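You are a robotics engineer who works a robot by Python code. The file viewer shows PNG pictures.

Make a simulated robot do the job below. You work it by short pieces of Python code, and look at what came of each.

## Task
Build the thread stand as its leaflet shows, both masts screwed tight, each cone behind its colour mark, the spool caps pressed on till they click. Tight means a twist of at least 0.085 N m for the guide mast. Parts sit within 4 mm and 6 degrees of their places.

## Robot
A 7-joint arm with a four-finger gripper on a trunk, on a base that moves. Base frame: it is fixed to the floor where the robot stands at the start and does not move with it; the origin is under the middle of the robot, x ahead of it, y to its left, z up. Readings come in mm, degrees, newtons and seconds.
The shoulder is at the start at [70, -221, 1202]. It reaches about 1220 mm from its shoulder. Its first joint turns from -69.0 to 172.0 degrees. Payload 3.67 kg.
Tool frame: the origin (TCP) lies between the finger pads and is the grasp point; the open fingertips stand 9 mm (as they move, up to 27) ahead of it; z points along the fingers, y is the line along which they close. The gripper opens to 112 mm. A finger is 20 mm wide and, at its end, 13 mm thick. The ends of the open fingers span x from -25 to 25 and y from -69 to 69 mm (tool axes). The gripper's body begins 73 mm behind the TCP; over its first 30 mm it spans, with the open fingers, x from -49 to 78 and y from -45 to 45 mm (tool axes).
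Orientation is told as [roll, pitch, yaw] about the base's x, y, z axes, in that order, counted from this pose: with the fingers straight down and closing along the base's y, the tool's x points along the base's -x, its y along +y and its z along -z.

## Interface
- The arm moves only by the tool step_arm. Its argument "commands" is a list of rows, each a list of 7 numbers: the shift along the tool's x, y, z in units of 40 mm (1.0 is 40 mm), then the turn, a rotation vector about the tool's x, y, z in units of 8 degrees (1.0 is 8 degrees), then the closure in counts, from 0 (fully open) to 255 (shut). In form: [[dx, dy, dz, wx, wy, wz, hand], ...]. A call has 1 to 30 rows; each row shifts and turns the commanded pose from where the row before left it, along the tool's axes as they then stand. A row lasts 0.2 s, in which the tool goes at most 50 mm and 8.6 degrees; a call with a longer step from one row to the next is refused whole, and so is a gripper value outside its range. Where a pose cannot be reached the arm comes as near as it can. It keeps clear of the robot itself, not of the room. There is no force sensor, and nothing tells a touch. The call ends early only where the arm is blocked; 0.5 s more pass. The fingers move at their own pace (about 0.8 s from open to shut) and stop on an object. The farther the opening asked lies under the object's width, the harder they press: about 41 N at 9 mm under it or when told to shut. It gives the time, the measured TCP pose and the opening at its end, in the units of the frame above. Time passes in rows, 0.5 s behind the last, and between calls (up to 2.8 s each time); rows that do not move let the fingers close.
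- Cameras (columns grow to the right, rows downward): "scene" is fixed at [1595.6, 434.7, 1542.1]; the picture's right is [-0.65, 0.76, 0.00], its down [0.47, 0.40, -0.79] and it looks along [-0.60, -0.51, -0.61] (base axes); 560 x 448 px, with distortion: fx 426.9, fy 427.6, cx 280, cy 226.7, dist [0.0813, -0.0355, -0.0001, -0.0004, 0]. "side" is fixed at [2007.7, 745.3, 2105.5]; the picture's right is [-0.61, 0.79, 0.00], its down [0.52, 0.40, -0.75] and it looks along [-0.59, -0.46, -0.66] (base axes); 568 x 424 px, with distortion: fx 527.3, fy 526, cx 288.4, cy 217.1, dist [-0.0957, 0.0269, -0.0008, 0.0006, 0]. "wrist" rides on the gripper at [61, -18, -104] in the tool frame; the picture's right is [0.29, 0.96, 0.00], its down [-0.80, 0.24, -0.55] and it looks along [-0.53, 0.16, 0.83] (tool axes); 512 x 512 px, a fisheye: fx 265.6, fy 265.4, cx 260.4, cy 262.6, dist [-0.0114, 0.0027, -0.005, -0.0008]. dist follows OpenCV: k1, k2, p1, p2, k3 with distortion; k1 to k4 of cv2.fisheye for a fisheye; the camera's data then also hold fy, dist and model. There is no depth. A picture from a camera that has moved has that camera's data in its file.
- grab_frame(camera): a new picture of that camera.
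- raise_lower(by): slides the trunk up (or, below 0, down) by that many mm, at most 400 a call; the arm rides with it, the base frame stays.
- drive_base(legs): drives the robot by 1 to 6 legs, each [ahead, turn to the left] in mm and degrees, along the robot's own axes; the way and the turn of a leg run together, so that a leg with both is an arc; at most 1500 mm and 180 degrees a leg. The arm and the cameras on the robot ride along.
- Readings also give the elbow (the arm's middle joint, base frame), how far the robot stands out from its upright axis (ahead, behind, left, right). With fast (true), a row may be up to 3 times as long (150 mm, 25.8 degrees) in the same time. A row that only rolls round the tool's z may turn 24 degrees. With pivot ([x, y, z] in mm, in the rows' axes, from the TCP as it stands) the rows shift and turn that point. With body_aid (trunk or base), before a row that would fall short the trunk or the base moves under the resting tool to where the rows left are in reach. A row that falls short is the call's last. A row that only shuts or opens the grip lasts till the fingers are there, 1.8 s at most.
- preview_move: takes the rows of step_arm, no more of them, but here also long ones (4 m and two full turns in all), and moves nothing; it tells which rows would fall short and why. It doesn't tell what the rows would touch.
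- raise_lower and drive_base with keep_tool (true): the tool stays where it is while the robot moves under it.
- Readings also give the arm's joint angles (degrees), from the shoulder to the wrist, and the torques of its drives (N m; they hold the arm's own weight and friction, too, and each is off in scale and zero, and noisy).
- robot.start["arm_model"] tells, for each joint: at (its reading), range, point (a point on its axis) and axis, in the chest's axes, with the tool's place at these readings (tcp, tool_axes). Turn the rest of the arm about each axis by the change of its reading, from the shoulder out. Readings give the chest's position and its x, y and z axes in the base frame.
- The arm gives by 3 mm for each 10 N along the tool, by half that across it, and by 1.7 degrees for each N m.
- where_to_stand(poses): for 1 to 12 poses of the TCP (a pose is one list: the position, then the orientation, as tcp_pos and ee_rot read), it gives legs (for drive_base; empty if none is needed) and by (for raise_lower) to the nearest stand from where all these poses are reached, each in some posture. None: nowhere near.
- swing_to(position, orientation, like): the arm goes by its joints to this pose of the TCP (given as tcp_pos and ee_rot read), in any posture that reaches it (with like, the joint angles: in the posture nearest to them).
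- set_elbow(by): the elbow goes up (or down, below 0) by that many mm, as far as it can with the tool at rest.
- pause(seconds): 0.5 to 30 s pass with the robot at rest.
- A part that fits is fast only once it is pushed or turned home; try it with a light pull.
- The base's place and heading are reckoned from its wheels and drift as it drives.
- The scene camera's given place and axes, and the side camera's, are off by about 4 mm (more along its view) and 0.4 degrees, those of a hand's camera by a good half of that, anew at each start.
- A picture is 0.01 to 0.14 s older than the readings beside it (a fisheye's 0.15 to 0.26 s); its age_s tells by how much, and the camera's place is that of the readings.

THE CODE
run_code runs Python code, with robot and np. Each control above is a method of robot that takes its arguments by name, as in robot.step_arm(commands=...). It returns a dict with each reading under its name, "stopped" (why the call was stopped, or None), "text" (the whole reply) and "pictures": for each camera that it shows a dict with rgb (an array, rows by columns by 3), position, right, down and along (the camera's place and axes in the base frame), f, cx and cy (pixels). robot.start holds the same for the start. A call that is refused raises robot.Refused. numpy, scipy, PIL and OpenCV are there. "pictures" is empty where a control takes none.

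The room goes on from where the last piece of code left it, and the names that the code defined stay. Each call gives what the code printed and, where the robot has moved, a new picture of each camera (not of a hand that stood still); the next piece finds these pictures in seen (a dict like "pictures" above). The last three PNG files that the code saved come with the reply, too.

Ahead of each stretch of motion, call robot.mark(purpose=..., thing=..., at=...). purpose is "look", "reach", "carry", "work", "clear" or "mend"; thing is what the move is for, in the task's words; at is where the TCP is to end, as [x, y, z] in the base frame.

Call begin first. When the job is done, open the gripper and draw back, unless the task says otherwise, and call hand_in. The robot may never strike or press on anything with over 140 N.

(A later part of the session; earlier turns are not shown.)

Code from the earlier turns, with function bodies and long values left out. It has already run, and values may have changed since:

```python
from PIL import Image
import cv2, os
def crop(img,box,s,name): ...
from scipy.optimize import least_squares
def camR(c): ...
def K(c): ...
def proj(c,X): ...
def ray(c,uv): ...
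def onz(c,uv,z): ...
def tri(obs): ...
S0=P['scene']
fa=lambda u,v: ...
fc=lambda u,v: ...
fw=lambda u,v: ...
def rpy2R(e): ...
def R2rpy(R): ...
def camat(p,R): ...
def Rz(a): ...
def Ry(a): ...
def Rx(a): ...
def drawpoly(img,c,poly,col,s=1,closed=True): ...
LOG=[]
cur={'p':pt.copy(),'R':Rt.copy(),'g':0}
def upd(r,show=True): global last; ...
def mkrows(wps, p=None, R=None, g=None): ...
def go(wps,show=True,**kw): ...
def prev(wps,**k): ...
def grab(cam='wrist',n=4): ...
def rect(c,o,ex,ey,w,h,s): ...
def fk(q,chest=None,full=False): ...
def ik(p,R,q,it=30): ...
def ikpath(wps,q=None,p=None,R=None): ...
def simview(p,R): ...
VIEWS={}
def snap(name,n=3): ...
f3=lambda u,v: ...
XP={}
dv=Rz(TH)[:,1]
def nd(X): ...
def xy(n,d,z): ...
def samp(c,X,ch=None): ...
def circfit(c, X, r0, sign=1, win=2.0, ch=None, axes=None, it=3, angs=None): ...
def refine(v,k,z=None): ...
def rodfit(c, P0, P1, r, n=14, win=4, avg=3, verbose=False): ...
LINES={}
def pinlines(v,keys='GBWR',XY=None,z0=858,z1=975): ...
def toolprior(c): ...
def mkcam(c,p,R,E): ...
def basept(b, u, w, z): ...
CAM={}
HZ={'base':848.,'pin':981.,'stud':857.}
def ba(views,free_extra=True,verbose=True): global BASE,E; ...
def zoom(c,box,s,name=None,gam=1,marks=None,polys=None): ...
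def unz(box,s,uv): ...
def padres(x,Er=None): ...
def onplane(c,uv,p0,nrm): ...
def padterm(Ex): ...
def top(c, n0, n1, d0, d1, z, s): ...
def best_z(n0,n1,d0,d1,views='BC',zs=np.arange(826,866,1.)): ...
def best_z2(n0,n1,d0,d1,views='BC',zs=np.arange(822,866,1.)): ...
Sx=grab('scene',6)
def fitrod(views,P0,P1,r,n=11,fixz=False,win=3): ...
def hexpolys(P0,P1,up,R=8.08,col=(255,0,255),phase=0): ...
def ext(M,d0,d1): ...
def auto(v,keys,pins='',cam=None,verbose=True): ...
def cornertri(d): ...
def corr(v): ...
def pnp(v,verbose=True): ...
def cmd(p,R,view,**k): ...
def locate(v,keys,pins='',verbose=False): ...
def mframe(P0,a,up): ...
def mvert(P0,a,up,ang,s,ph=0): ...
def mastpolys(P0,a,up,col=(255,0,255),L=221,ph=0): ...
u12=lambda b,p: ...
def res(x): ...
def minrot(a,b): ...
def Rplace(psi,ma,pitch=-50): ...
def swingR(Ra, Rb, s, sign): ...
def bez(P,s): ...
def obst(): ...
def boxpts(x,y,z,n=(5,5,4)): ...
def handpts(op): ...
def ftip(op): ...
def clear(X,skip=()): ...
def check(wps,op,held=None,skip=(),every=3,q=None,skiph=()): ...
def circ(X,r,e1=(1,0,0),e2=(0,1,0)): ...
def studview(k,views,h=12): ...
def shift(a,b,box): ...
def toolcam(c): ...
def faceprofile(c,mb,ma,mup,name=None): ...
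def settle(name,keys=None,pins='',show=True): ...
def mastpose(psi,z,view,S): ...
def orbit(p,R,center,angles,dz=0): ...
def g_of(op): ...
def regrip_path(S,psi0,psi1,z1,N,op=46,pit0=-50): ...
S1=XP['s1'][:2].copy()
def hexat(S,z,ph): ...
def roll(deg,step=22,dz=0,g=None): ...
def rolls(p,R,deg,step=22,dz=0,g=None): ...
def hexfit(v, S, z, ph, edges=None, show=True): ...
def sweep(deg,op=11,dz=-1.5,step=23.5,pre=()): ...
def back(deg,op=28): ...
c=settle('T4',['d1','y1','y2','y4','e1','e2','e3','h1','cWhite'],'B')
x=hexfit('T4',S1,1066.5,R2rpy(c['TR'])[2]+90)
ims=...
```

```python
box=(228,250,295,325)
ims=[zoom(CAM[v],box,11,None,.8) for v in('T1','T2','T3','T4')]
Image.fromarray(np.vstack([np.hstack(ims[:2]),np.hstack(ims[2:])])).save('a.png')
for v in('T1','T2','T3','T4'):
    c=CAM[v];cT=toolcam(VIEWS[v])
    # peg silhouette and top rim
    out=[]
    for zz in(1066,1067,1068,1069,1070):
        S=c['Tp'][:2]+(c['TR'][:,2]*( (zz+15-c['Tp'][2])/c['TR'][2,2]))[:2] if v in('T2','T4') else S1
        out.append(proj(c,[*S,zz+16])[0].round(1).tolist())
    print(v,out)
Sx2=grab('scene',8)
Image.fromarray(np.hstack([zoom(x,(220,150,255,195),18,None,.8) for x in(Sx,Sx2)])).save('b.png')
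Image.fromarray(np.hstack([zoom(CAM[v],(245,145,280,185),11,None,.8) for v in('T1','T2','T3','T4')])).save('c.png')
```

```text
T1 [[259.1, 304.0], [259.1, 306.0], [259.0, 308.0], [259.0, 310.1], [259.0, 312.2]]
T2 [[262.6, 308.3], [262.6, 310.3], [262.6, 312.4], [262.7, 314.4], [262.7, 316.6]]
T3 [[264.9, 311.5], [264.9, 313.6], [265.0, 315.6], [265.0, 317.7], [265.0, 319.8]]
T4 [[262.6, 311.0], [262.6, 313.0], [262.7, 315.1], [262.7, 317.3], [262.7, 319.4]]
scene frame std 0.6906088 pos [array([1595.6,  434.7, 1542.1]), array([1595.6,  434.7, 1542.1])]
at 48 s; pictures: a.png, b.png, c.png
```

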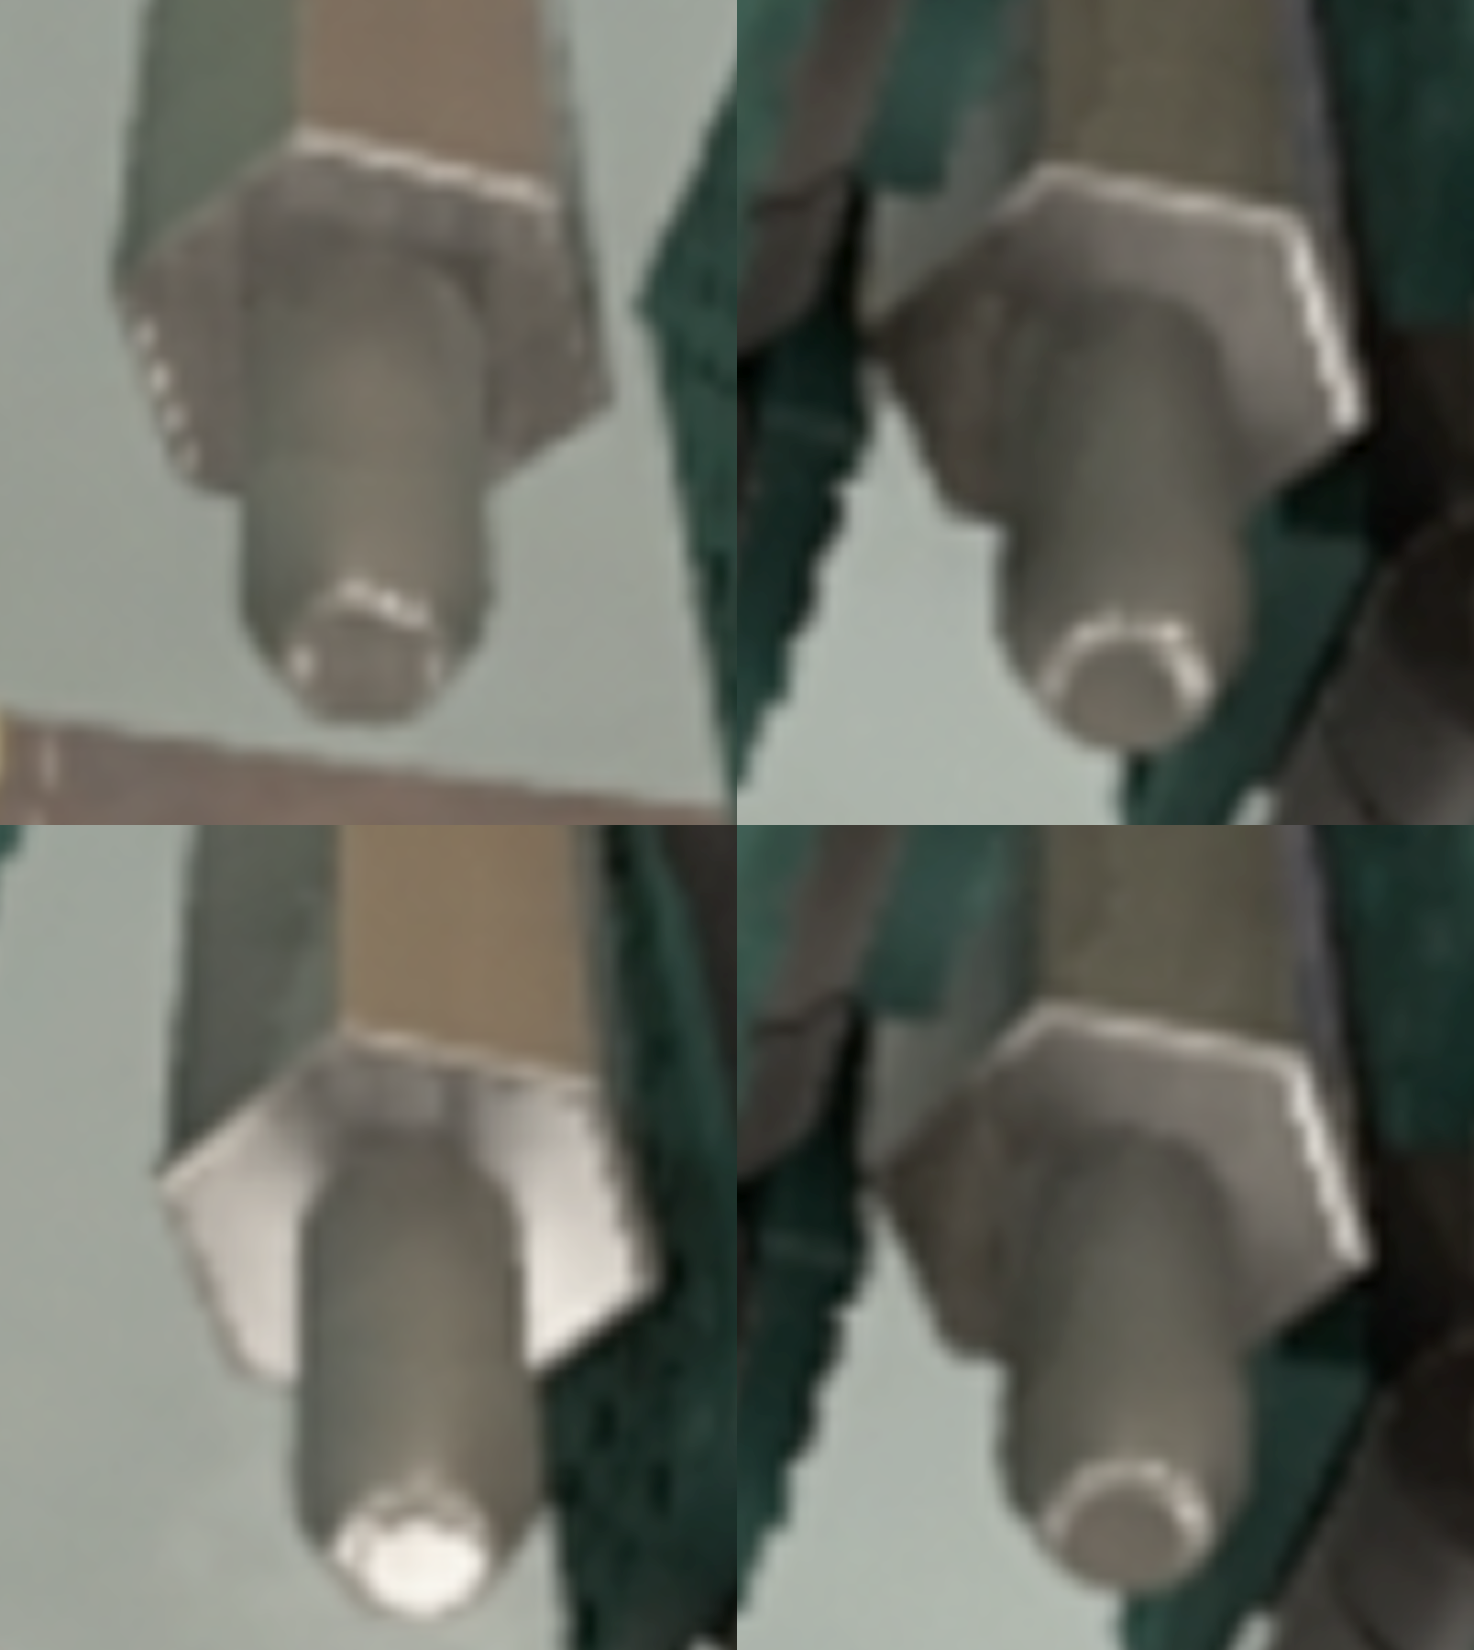

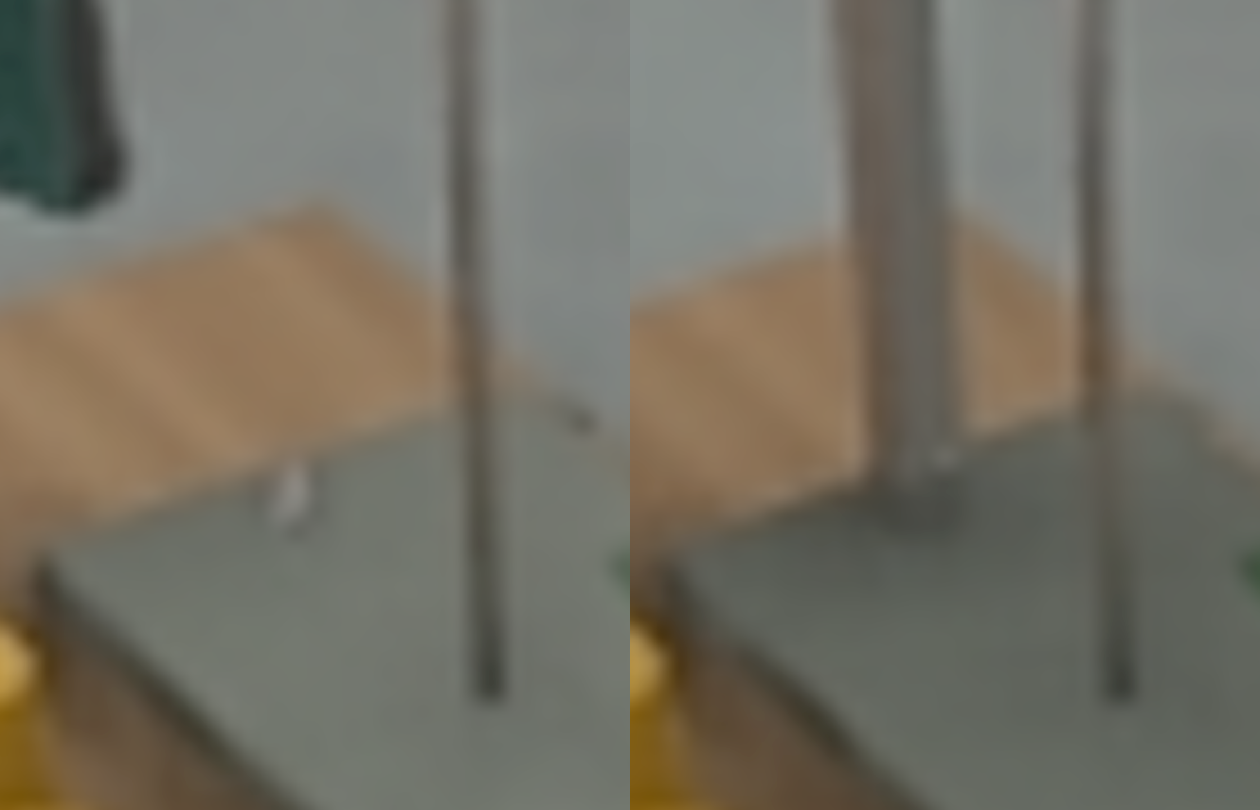

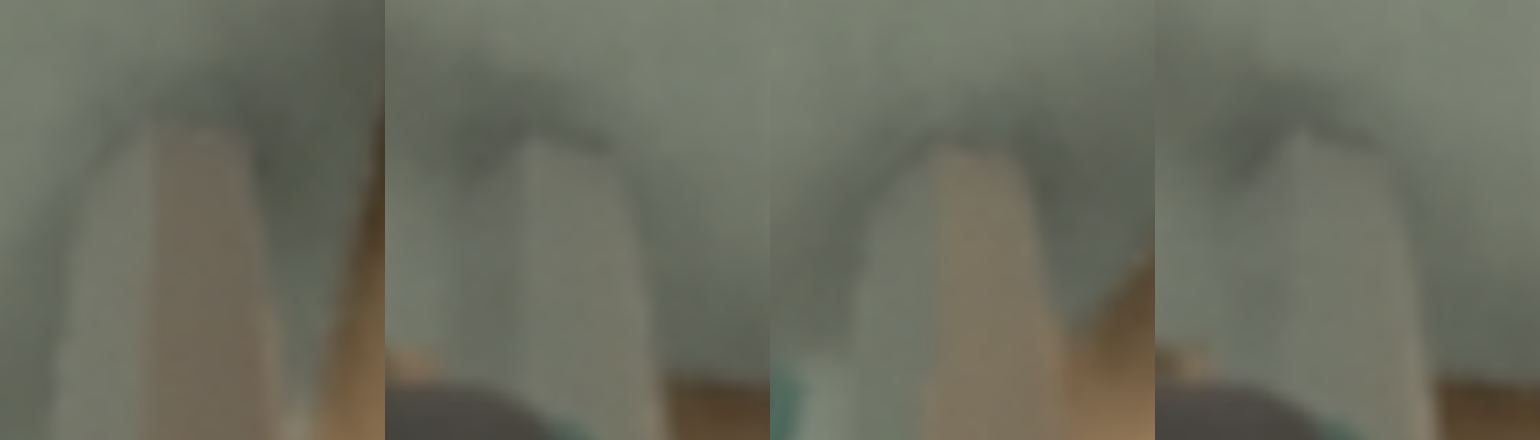

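```python
def cycle(bk,fw,op=11,dz=-0.9,step=23.5):
    p=cur['p'].copy();R=cur['R'].copy()
    w=[dict(g=g_of(27),n=1)]+rolls(p,R,-bk,step=23.5)+[dict(g=g_of(op),n=1)]+rolls(p,R@Rz(-bk),fw,step=step,dz=dz)
    go(w)
def pegheight(v,ref='T4',zref=1067.4):
    sh,cc=shift(VIEWS[ref]['rgb'],VIEWS[v]['rgb'],(251,298,273,321))
    z=zref+(CAM[v]['Tp'][2]-CAM[ref]['Tp'][2])+sh[1]/2.1
    print('peg shift',sh,cc,'hex top z %.2f'%z);return z
robot.mark(purpose='work',thing='guide mast',at=[*S1.round().tolist(),1047])
cycle(300,300)
c=settle('T5',['d1','y1','y2','y4','e1','e2','e3','h1','cWhite'],'B')
x=hexfit('T5',S1,1066.5,R2rpy(c['TR'])[2]+95);pegheight('T5');pegheight('T2')
Image.fromarray(np.hstack([zoom(CAM[v],box,11,None,.8) for v in('T4','T5')])).save('a.png')
```

```text
t 55.4 tcp [830.6, -395.0, 1047.3] rot [0.2, 0.1, -115.6] open 12.1 stop None 
  q [101.7, 78.1, 84.8, 125.4, -84.6, -93.6, 163.1] tau [23.05, -8.14, 18.74, -0.84, -0.2, 0.38, -0.2] chest [265.6, -1.0, 1207.1]
  err [ 0.5 -1.8  0.6] [ 0.  -0.2 -0.2] rows 28
t 55.9 tcp [830.7, -395.0, 1047.2] rot [0.2, 0.1, -115.5] open 12.1 stop None 
  q [101.7, 78.1, 84.8, 125.4, -84.5, -93.6, 163.0] tau [23.19, -7.94, 18.96, -1.38, -0.32, 0.63, 0.01] chest [265.7, -1.1, 1207.1]
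T5 cam in tool [  61.5  -19.8 -103.1] [0.06, 0.02, -0.06]
T5 true [ 902.8 -173.2 1047. ] [0.19, 0.13, -115.44] dpose [0.23, -0.13, 0.33, 0.0, -0.01, 0.03] sd [0.2, 0.3, 0.3, 0.07, 0.07, 0.04] true-cmd [ 0.6 -1.2  0.3] 
   {'d1': (-0.0, -0.0), 'y1': (0.2, -0.0), 'y2': (0.1, -0.0), 'y4': (0.0, -0.0), 'e1': (-0.1, 0.1), 'e2': (-0.1, -0.0), 'e3': (-0.0, 0.0), 'h1': (-0.0, -0.1), 'cWhite': (-0.1, 0.1), 'LB': -0.02}
T5 hex [0.15, -0.58] z 1065.88 ph -20.7 ph-hand 4.7
peg shift [-0.029999999329447746, 0.9399999976158142] 0.989 hex top z 1066.47
peg shift [-0.10999999940395355, -1.590000033378601] 0.978 hex top z 1067.97
at 56 s; pictures: scene, wrist, side, a.png
```

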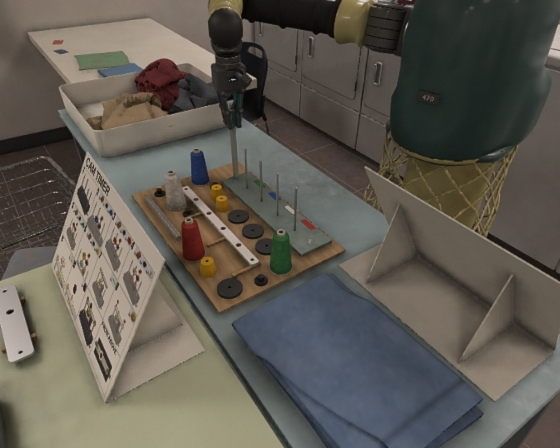

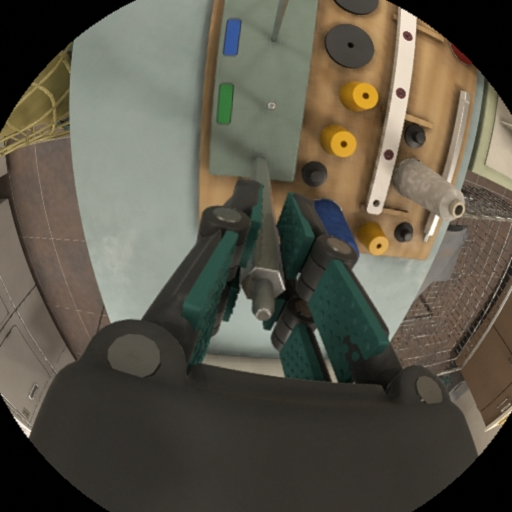

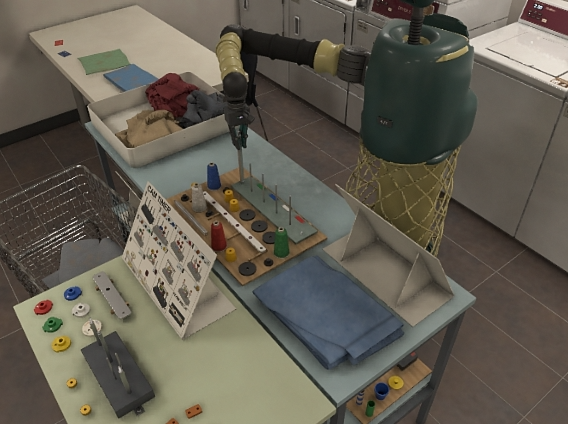

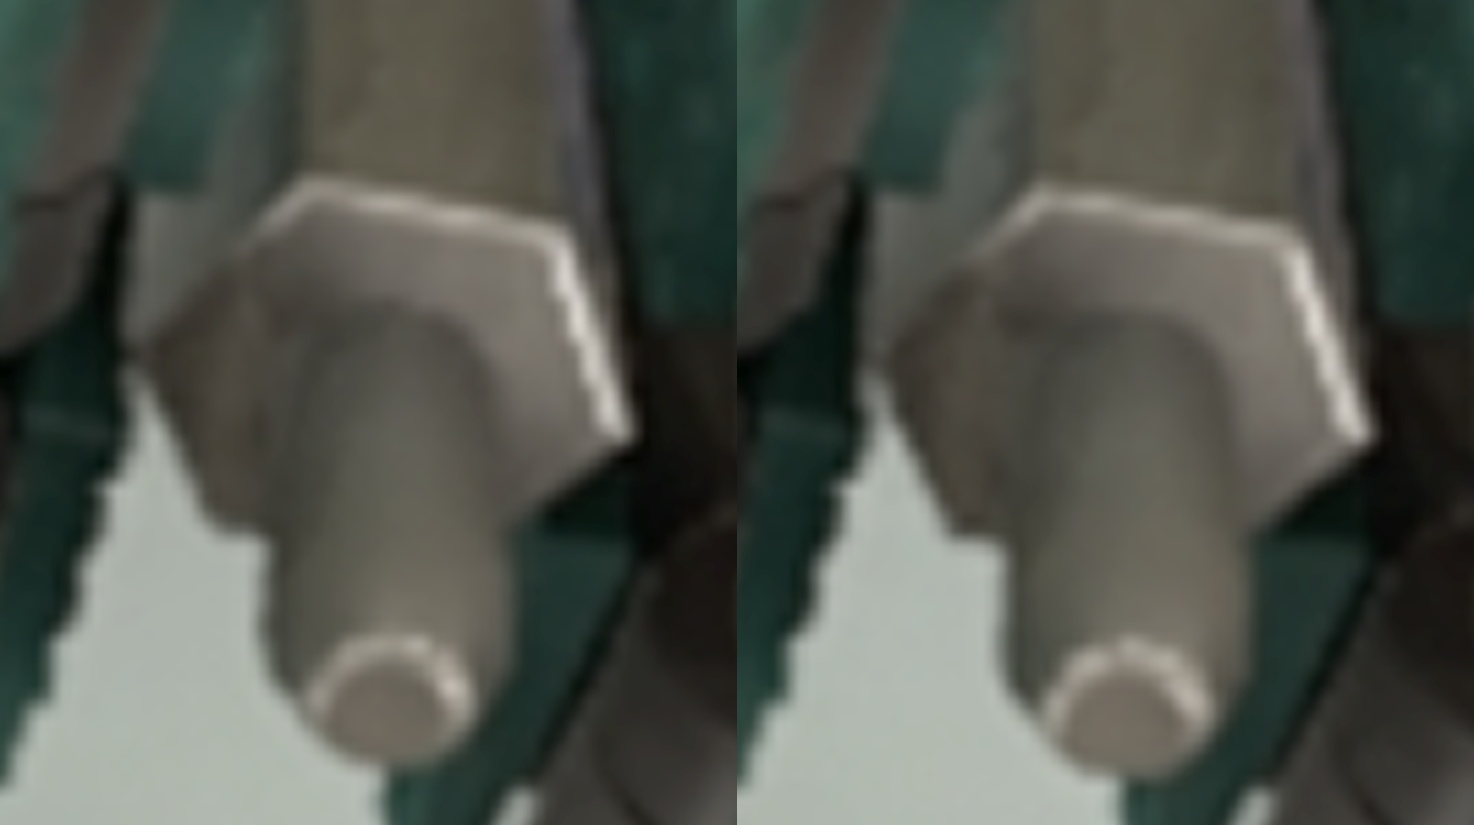

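```python
KEY1=['d1','y1','y2','y4','e1','e2','e3','h1','cWhite']
robot.mark(purpose='work',thing='guide mast',at=[*S1.round().tolist(),1046])
cycle(300,300,dz=-0.8)
c=settle('T6',KEY1,'B')
x=hexfit('T6',S1,1065.6,R2rpy(c['TR'])[2]+95);pegheight('T6')
Image.fromarray(np.hstack([zoom(CAM[v],box,11,None,.8) for v in('T5','T6')])).save('a.png')
```

```text
t 63.0 tcp [829.4, -395.3, 1046.1] rot [0.2, 0.0, -115.8] open 12.1 stop None 
  q [100.4, 78.1, 85.7, 125.6, -85.1, -93.4, 163.5] tau [22.47, -8.46, 17.97, 0.09, 0.42, 0.52, -0.07] chest [266.7, -1.5, 1211.9]
  err [-0.7 -2.1  0.2] [-0.1 -0.2 -0.4] rows 28
t 63.5 tcp [829.5, -395.3, 1046.0] rot [0.3, 0.1, -115.8] open 12.1 stop None 
  q [100.4, 78.1, 85.7, 125.6, -85.1, -93.4, 163.5] tau [22.34, -8.46, 18.84, -0.31, 0.39, 0.94, -0.1] chest [266.7, -1.5, 1211.9]
T6 cam in tool [  61.9  -18.  -103.4] [0.1, -0.03, -0.1]
T6 true [ 902.7 -173.2 1045.8] [0.29, 0.16, -115.71] dpose [0.42, 0.34, 0.19, 0.01, -0.04, 0.06] sd [0.21, 0.31, 0.3, 0.07, 0.07, 0.05] true-cmd [ 0.4 -1.2 -0.1] 
   {'d1': (0.0, -0.0), 'y1': (0.1, -0.1), 'y2': (0.1, 0.0), 'y4': (0.1, 0.0), 'e1': (-0.1, -0.0), 'e2': (-0.1, 0.1), 'e3': (-0.0, -0.0), 'h1': (-0.0, -0.0), 'cWhite': (-0.1, 0.1), 'LB': -0.03}
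T6 hex [0.22, -0.48] z 1065.31 ph -20.6 ph-hand 5.1
peg shift [0.4099999964237213, 1.7699999809265137] 0.975 hex top z 1065.67
at 63 s; pictures: scene, wrist, side, a.png
```

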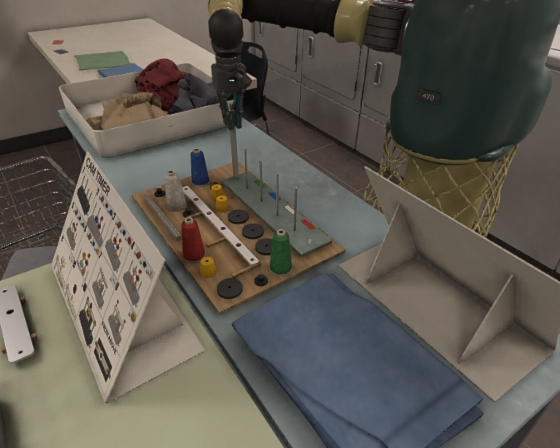

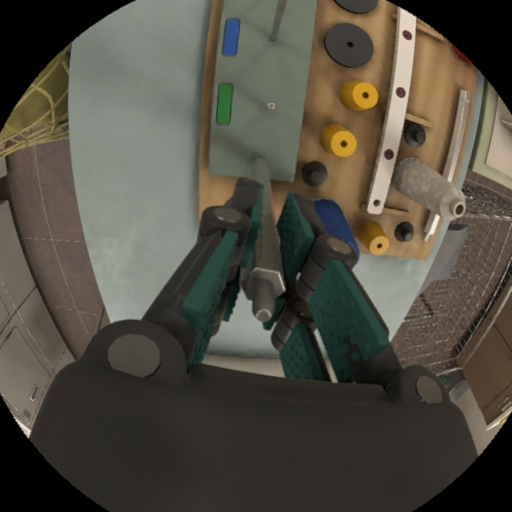

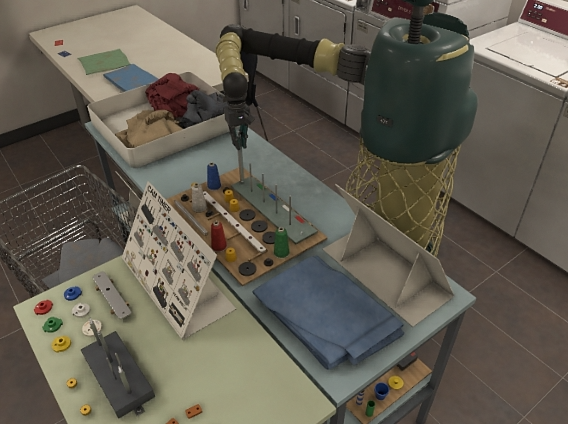

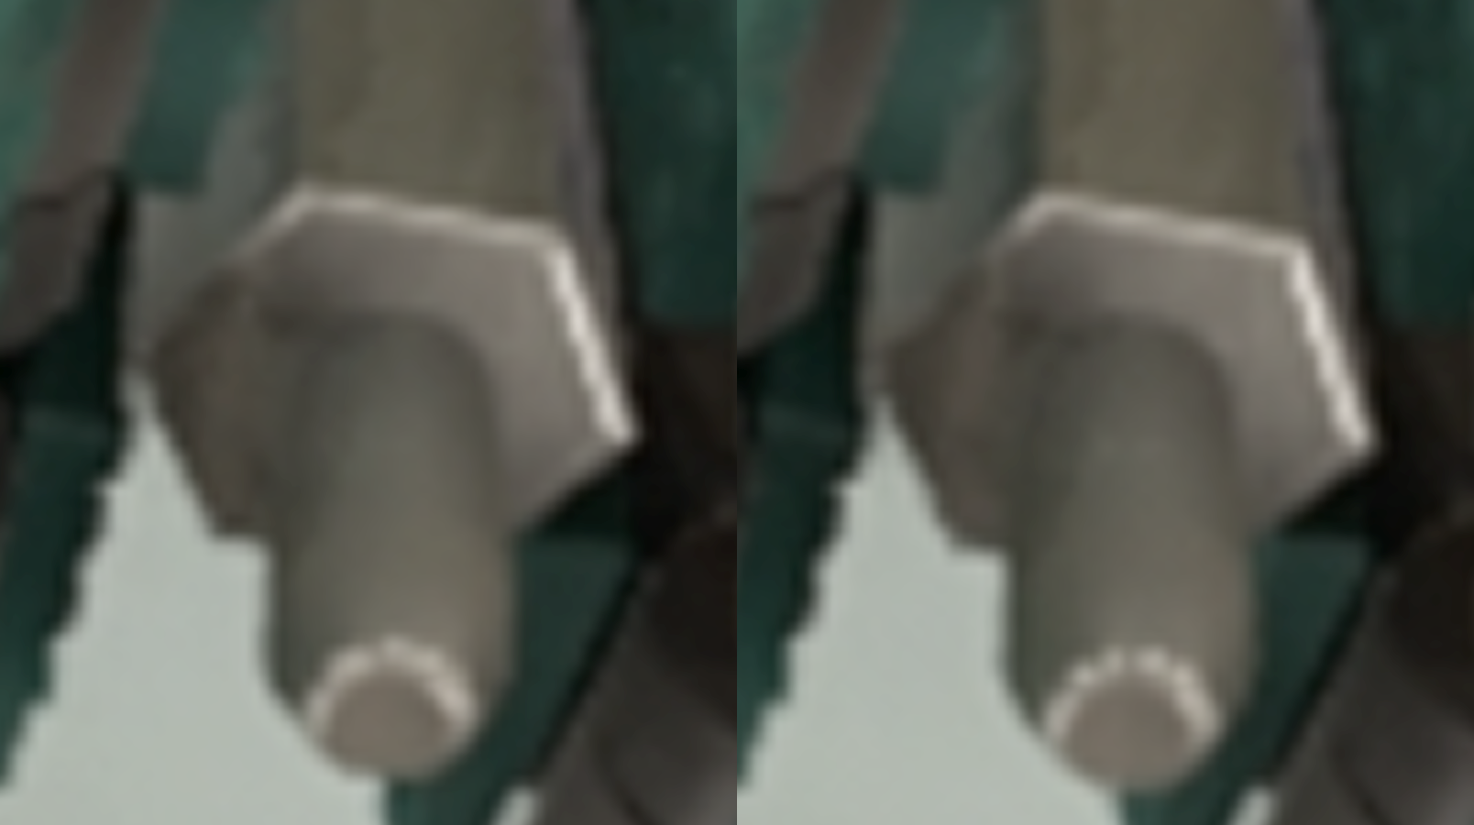

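```python
robot.mark(purpose='work',thing='guide mast',at=[*S1.round().tolist(),1045])
cycle(300,300,dz=-0.8)
c=settle('T7',KEY1,'B')
x=hexfit('T7',S1,1064.8,R2rpy(c['TR'])[2]+95);pegheight('T7')
Image.fromarray(np.hstack([zoom(CAM[v],box,11,None,.8) for v in('T6','T7')])).save('a.png')
```

```text
t 70.7 tcp [828.9, -393.7, 1044.2] rot [-0.2, 0.2, -115.2] open 12.9 stop None 
  q [102.6, 78.0, 83.5, 125.5, -84.3, -93.1, 162.7] tau [23.74, -8.55, 20.28, -2.99, -1.15, 0.56, -0.08] chest [268.7, -2.2, 1209.7]
  err [-1.2 -0.5 -0.9] [0.3 0.1 0.2] rows 28
t 71.2 tcp [828.6, -393.5, 1044.1] rot [-0.1, 0.3, -115.4] open 12.9 stop None 
  q [102.6, 78.1, 83.5, 125.5, -84.3, -93.0, 162.9] tau [23.88, -7.85, 19.16, -3.28, -1.25, 0.67, 0.14] chest [268.4, -2.1, 1209.8]
T7 cam in tool [  59.9  -17.9 -103.1] [0.1, 0.05, -0.03]
T7 true [ 899.6 -173.1 1044. ] [0.26, 0.47, -115.11] dpose [-1.3, 0.38, 0.44, -0.05, -0.38, 0.26] sd [0.32, 0.38, 0.49, 0.08, 0.11, 0.06] true-cmd [-2.7 -1.1 -1.1] 
   {'d1': (0.4, 0.2), 'y1': (0.7, -0.2), 'y2': (0.5, 0.2), 'y4': (0.1, -0.2), 'e1': (-0.0, -0.1), 'e2': (-0.0, 0.3), 'e3': (0.1, 0.5), 'h1': (-0.0, -0.0), 'cWhite': (-0.1, -0.3), 'LB': -0.3}
T7 hex [-0.37, 4.47] z 1072.36 ph -9.6 ph-hand 15.5
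peg shift [-0.41999998688697815, 4.28000020980835] 0.807 hex top z 1065.05
at 71 s; pictures: scene, wrist, side, a.png
```

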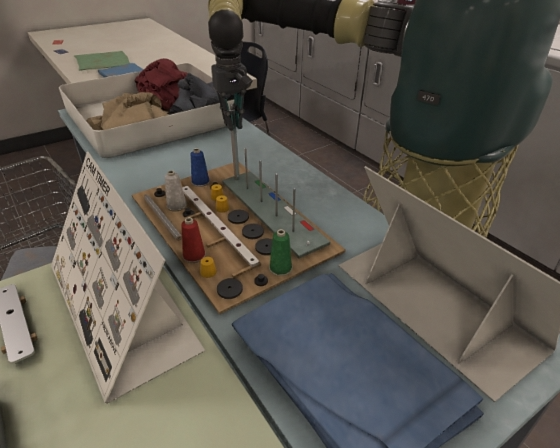

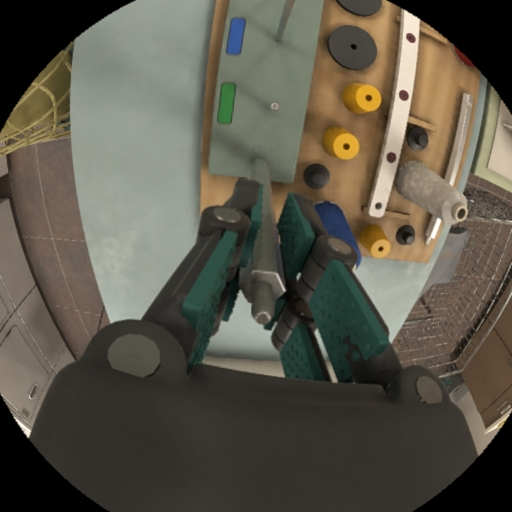

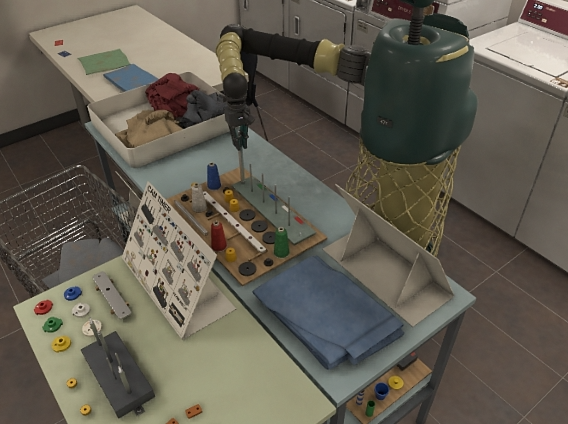

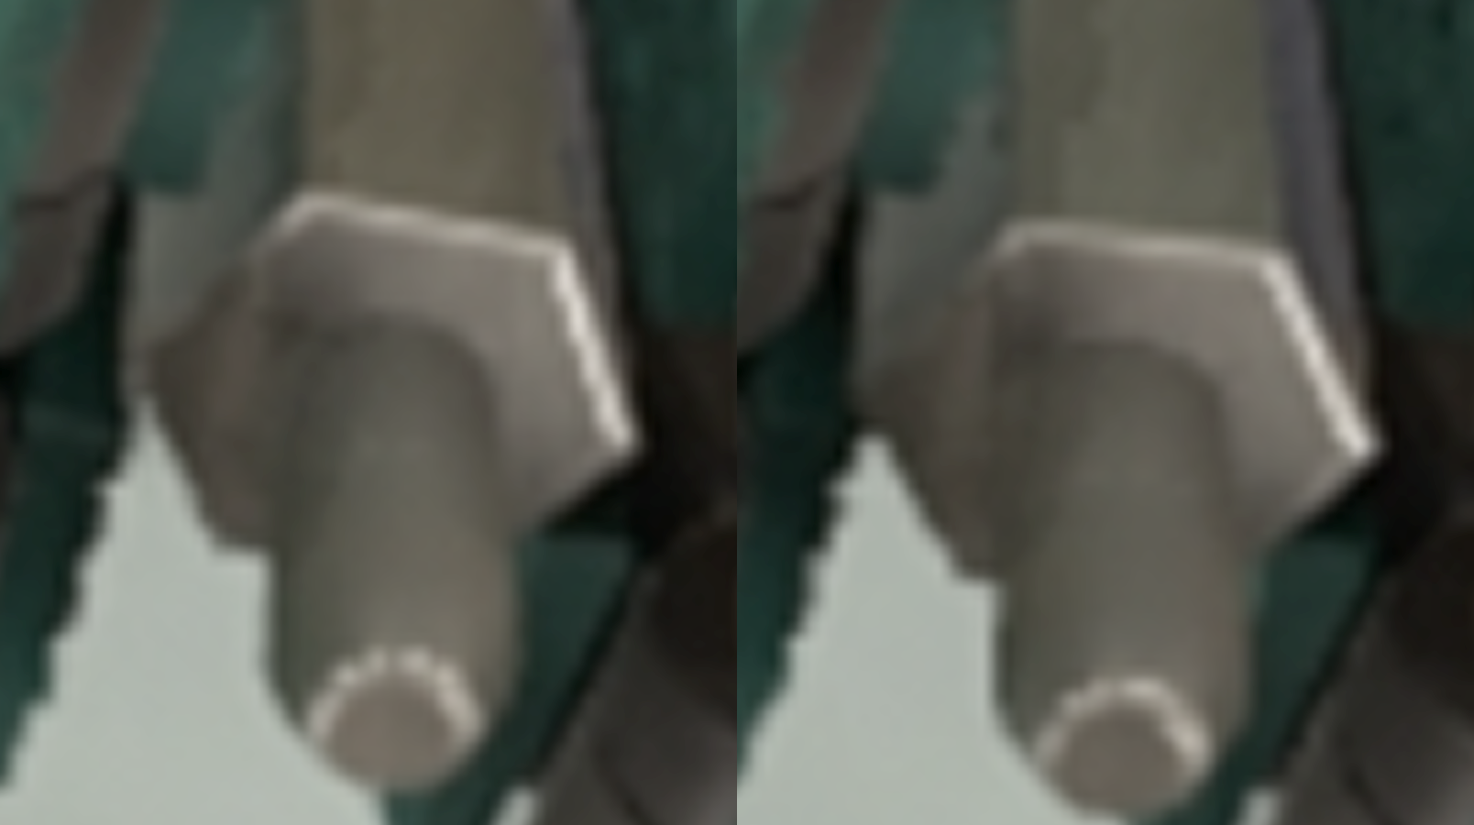

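```python
LINES.pop(('T7','B'),None);c=pnp('T7')
def markfit(c,X,k,dirv):
    # centre of a colour mark by the centroid of its colour contrast in the base plane
    e1=np.array(dirv);e2=np.cross([0,0,1.],e1)
    for it in range(3):
        im=rect(c,X-e1*27-e2*10.5,e1,e2,54,21,4).astype(float)
        bg=np.median(np.r_[im[:,:8].reshape(-1,3),im[:,-8:].reshape(-1,3)],0);fg=np.median(im[30:54,70:146].reshape(-1,3),0)
        w=np.clip(((im-bg)@(fg-bg))/((fg-bg)@(fg-bg)),0,1);w=np.clip((w-.25)/.5,0,1)
        U,V=np.meshgrid((np.arange(w.shape[1])+.5)/4-27,(np.arange(w.shape[0])+.5)/4-10.5)
        X=X+e1*(w*U).sum()/w.sum()+e2*(w*V).sum()/w.sum()
    return X,w.sum()/16
for v in('T6','T7'):
    for k in 'GB':
        X,a=markfit(CAM[v],XP['m'+k].copy(),k,dv);print(v,k,nd(X),round(a))
    X,r,e=circfit(CAM[v],onz(CAM[v],{'T6':(271.3,105.5),'T7':(274.6,106)}[v],HZ['pin']),2.6,-1,1.5);print('pinG top',nd(X),r)
Sx3=grab('scene',8)
for nm,b in{'pinR':(287,183,303,236),'pinW':(269,170,285,220),'pinB':(254,158,268,205),'markR':(298,216,320,232)}.items(): print(nm,shift(Sx2['rgb'],Sx3['rgb'],b))
x=hexfit('T7',CAM['T7']['Tp'][:2],1065,R2rpy(c['TR'])[2]+102)
Image.fromarray(np.hstack([zoom(x,(215,140,345,270),6,None,.8) for x in(Sx2,Sx3)])).save('a.png')
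```

```text
T7 true [ 901.5 -172.4 1044. ] [-0.1, 0.3, -115.24] dpose [0.64, 0.51, 0.45, -0.05, 0.02, 0.13] sd [0.3, 0.33, 0.32, 0.07, 0.08, 0.05] true-cmd [-0.8 -0.4 -1.1] 
   {'d1': (-0.1, -0.0), 'y1': (0.2, -0.1), 'y2': (0.1, 0.0), 'y4': (0.1, 0.1), 'e1': (-0.0, -0.0), 'e2': (-0.1, 0.1), 'e3': (-0.1, -0.0), 'h1': (-0.0, 0.2), 'cWhite': (-0.1, 0.1)}
T6 G [ 858.4 -108.4  844.2] 763
T6 B [858.6 -28.4 844.2] 710
pinG top [ 902.7 -108.5  976.4] 2.2320821670307147
T7 G [ 857.8 -106.3  844.2] 768
T7 B [859.9 -26.3 844.2] 703
pinG top [ 902.5 -107.6  976.4] 2.240063747982205
scene frame std 0.6905576 pos [array([1595.6,  434.7, 1542.1]), array([1595.6,  434.7, 1542.1])]
pinR ([-1.4199999570846558, 0.20000000298023224], 0.682)
pinW ([-0.9200000166893005, -0.2199999988079071], 0.957)
pinB ([-0.25999999046325684, -0.15000000596046448], 0.913)
markR ([-0.9300000071525574, 1.1399999856948853], 0.938)
T7 hex [-0.19, -0.74] z 1064.28 ph -19.2 ph-hand 6.0
at 71 s; pictures: a.png
```

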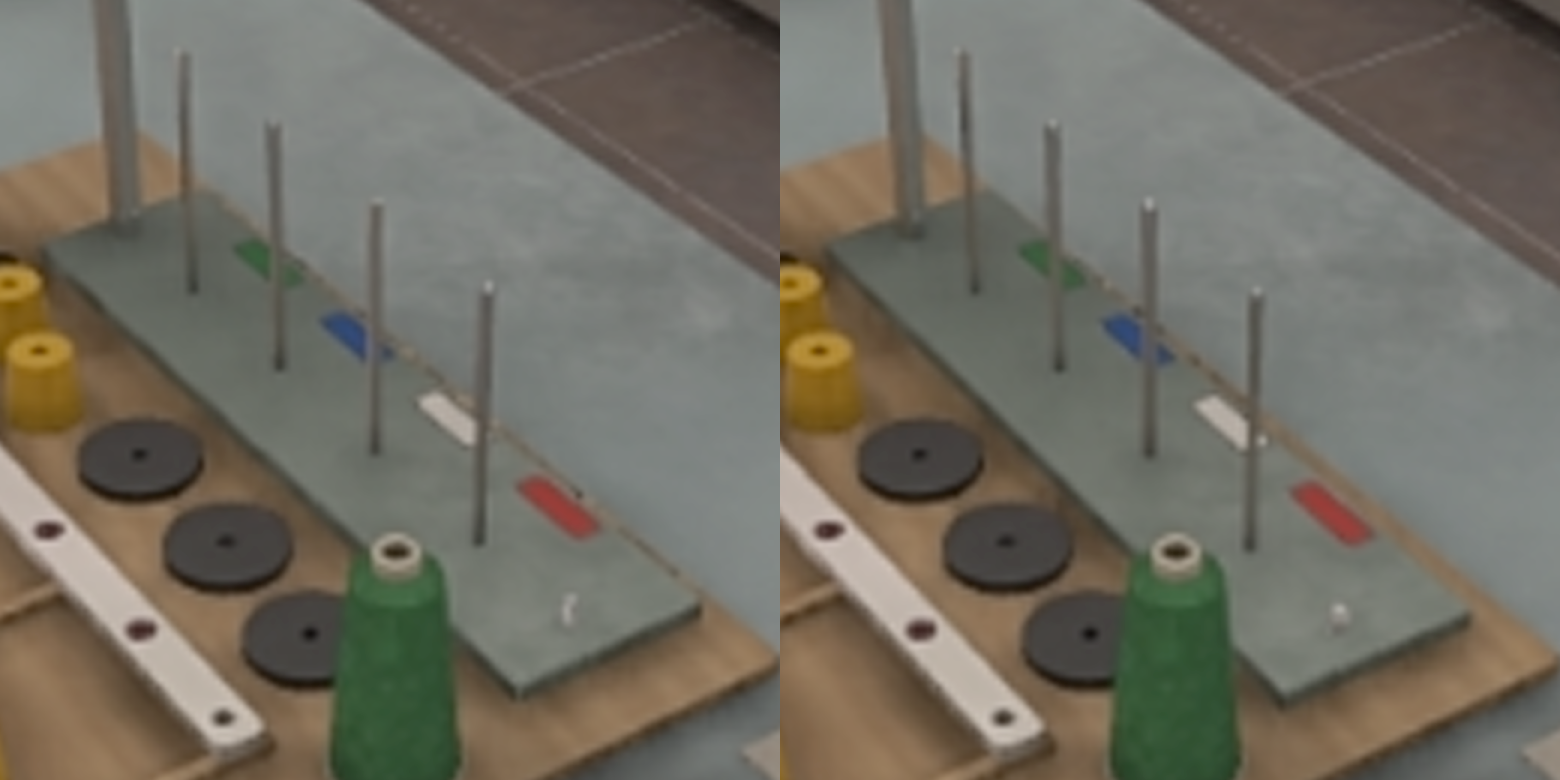

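```python
def taus(n=8):
    T=[]
    for i in range(n):
        r=robot.pause(seconds=0.5);upd(r,False);T.append(r['joint torques'])
    T=np.array(T);print('j7',T[:,6].round(2).tolist(),'mean',T.mean(0).round(3).tolist(),'open',last['opening']);return T
taus(6)
allt=np.array([l['joint torques'][6] for l in LOG]);print(allt.round(2).tolist())
```

```text
j7 [0.0, -0.04, -0.01, 0.16, 0.05, -0.02] mean [24.25, -7.635, 19.153, -3.055, -1.088, 0.807, 0.023] open 12.9
[-0.04, -0.01, -0.01, 0.05, -0.1, 0.05, 0.05, 0.08, 0.07, 0.02, 0.05, -0.12, -0.24, -0.03, 0.01, 0.06, -0.05, 0.0, -0.11, 0.0, -0.02, 0.01, 0.05, -0.15, -0.2, 0.01, -0.07, -0.1, -0.08, 0.14, 0.0, -0.04, -0.01, 0.16, 0.05, -0.02]
at 74 s; pictures: scene, wrist, side
```

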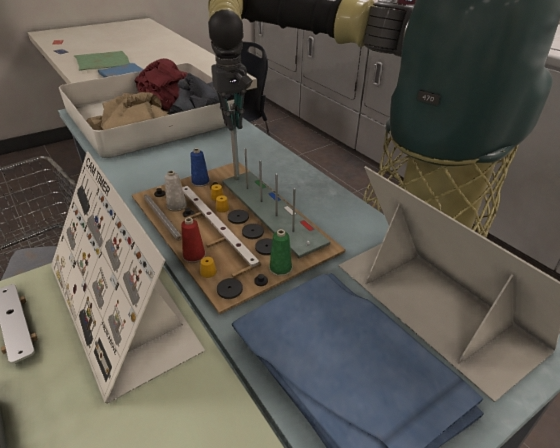

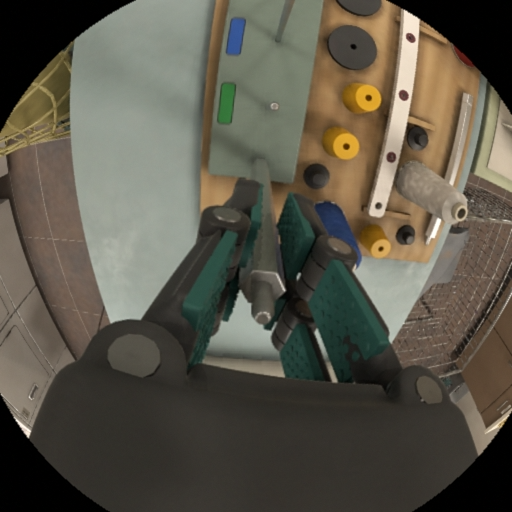

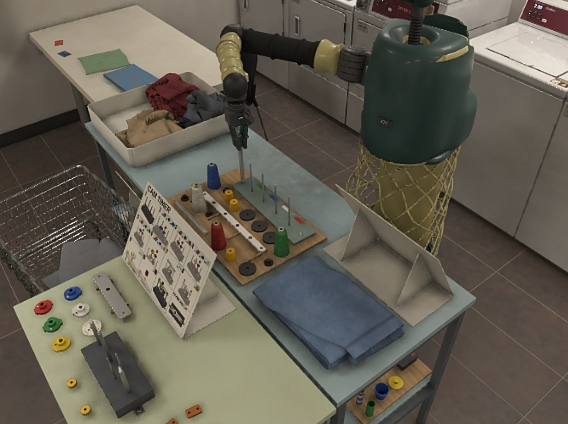

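```python
robot.mark(purpose='work',thing='guide mast',at=[*S1.round().tolist(),1044])
go([dict(R=cur['R']@Rz(3),n=2)])
T=taus(6);snap('T8');c=locate('T8',KEY1)
for k in 'GB':
    X,a=markfit(c,XP['m'+k].copy(),k,dv);print(k,nd(X),round(a))
Image.fromarray(np.hstack([zoom(CAM[v],box,11,None,.8) for v in('T7','T8')])).save('a.png')
```

```text
t 74.9 tcp [828.4, -393.4, 1044.0] rot [-0.2, 0.2, -118.5] open 13.1 stop None 
  q [102.7, 78.0, 83.3, 125.5, -84.4, -93.1, 166.0] tau [24.62, -8.95, 19.79, -2.75, -1.03, 0.41, 0.09] chest [268.4, -1.9, 1209.8]
  err [-1.7 -0.2 -1.1] [ 0.3  0.1 -0.1] rows 2
j7 [0.02, 0.16, 0.01, -0.05, 0.17, 0.04] mean [23.932, -7.953, 19.193, -2.88, -1.077, 0.605, 0.058] open 13.1
T8 cam in tool [  60.1  -17.8 -103. ] [-0.04, 0.08, -0.23]
T8 true [ 901.3 -172.5 1044. ] [-0.2, 0.13, -118.32] dpose [0.53, 0.5, 0.49, -0.04, 0.0, 0.06] sd [0.29, 0.33, 0.32, 0.07, 0.08, 0.05] true-cmd [-0.9 -0.5 -1.1] 
   {'d1': (-0.1, -0.0), 'y1': (0.2, -0.1), 'y2': (0.1, 0.0), 'y4': (-0.0, 0.1), 'e1': (0.0, 0.0), 'e2': (-0.1, -0.0), 'e3': (0.0, 0.0), 'h1': (0.0, -0.0), 'cWhite': (-0.0, -0.0)}
G [ 857.9 -106.1  844.2] 771
B [860.  -26.2 844.2] 704
at 78 s; pictures: scene, wrist, side, a.png
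```

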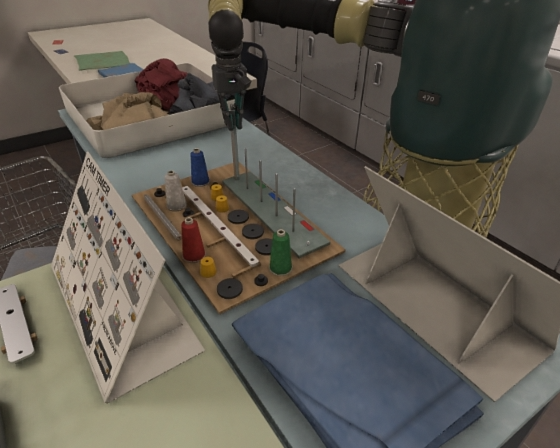

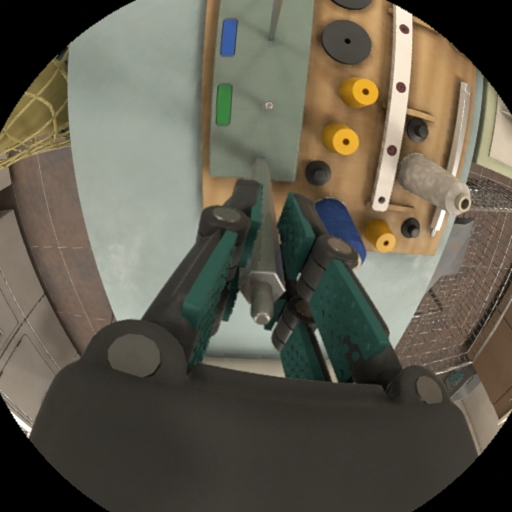

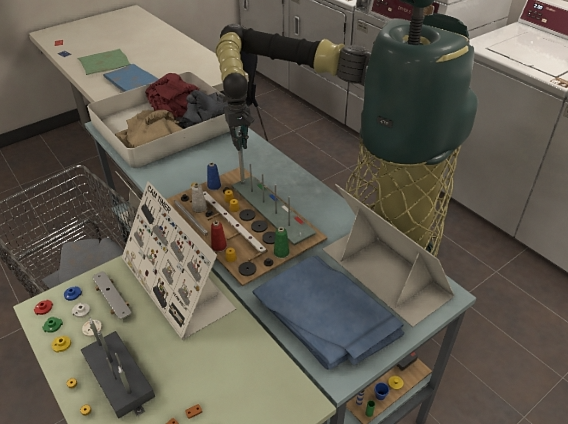

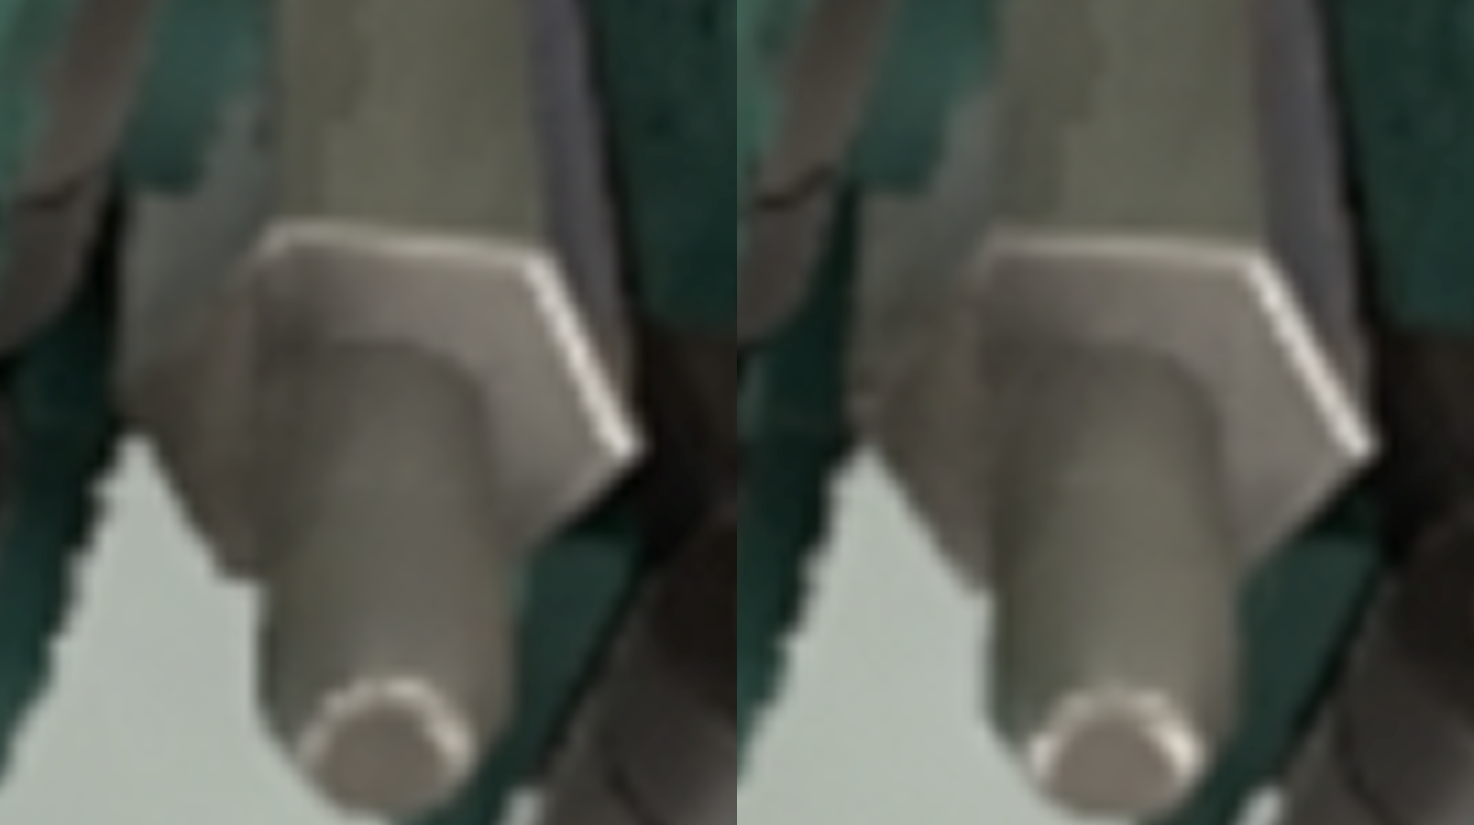

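```python
print('basket',nd(onz(S0,[(110,157),(243,121)],824)),nd(onz(S0,[(100,135),(245,96)],920)))
def topfit(views,P0,P1,smax=(20,200),show=True):
    # mast lying on a flat: fit the top face's centre line with z fixed
    a=(P1-P0)/np.linalg.norm(P1-P0);e1=np.cross(a,[0,0,1.]);res={}
    for v in views:
        out=[]
        for s0 in np.arange(smax[0],smax[1],30):
            t=np.arange(-12,12.01,.05);G=0
            for ch in((1,0,0),(0,1,0),(0,0,1)):
                I=np.mean([samp(CAM[v],P0+[0,0,8]+a*s_+t[:,None]*e1,ch) for s_ in np.linspace(s0,s0+25,8)],0);G=G+np.gradient(I)**2
            G=G**.25;o=np.arange(-3,3,.05);sc=np.interp(o-4.7,t,G)*np.interp(o+4.7,t,G);out.append(round(float(o[np.argmax(sc)]),2))
        print(v,'offset along',nd(e1).round(0),out)
PB0=xy(1162,-17,840);PB1=xy(1162,-237,840)
topfit(['B','C','T4','T8'],PB0,PB1)
ims=[]
for v in('C','T4','T8'):
    im=top(CAM[v],1140,1185,-270,0,848,5.5)
    for d in(-17,-237): cv2.line(im,(int(-d*5.5),0),(int(-d*5.5),250),(255,0,255),1)
    for n in(1162-4.62,1162+4.62):
        for x0 in range(0,1485,60): cv2.line(im,(x0,int((1185-n)*5.5)),(x0+8,int((1185-n)*5.5)),(255,0,255),1)
    ims.append(im)
Image.fromarray(np.vstack(ims)).save('a.png')
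```

```text
basket [[1151.3 -596.9  824. ]
 [ 620.4 -595.6  824. ]] [[1167.7 -570.6  920. ]
 [ 601.9 -600.6  920. ]]
B offset along [-1. -0.  0.] [1.45, 1.5, 1.4, 1.4, 1.55, 1.3]
C offset along [-1. -0.  0.] [1.15, 1.1, 1.1, 1.05, 1.15, 1.25]
T4 offset along [-1. -0.  0.] [0.95, 2.8, 2.35, 1.8, 0.6, 1.75]
T8 offset along [-1. -0.  0.] [0.95, 2.75, 2.45, 1.85, 0.2, 1.7]
at 78 s; pictures: a.png
```

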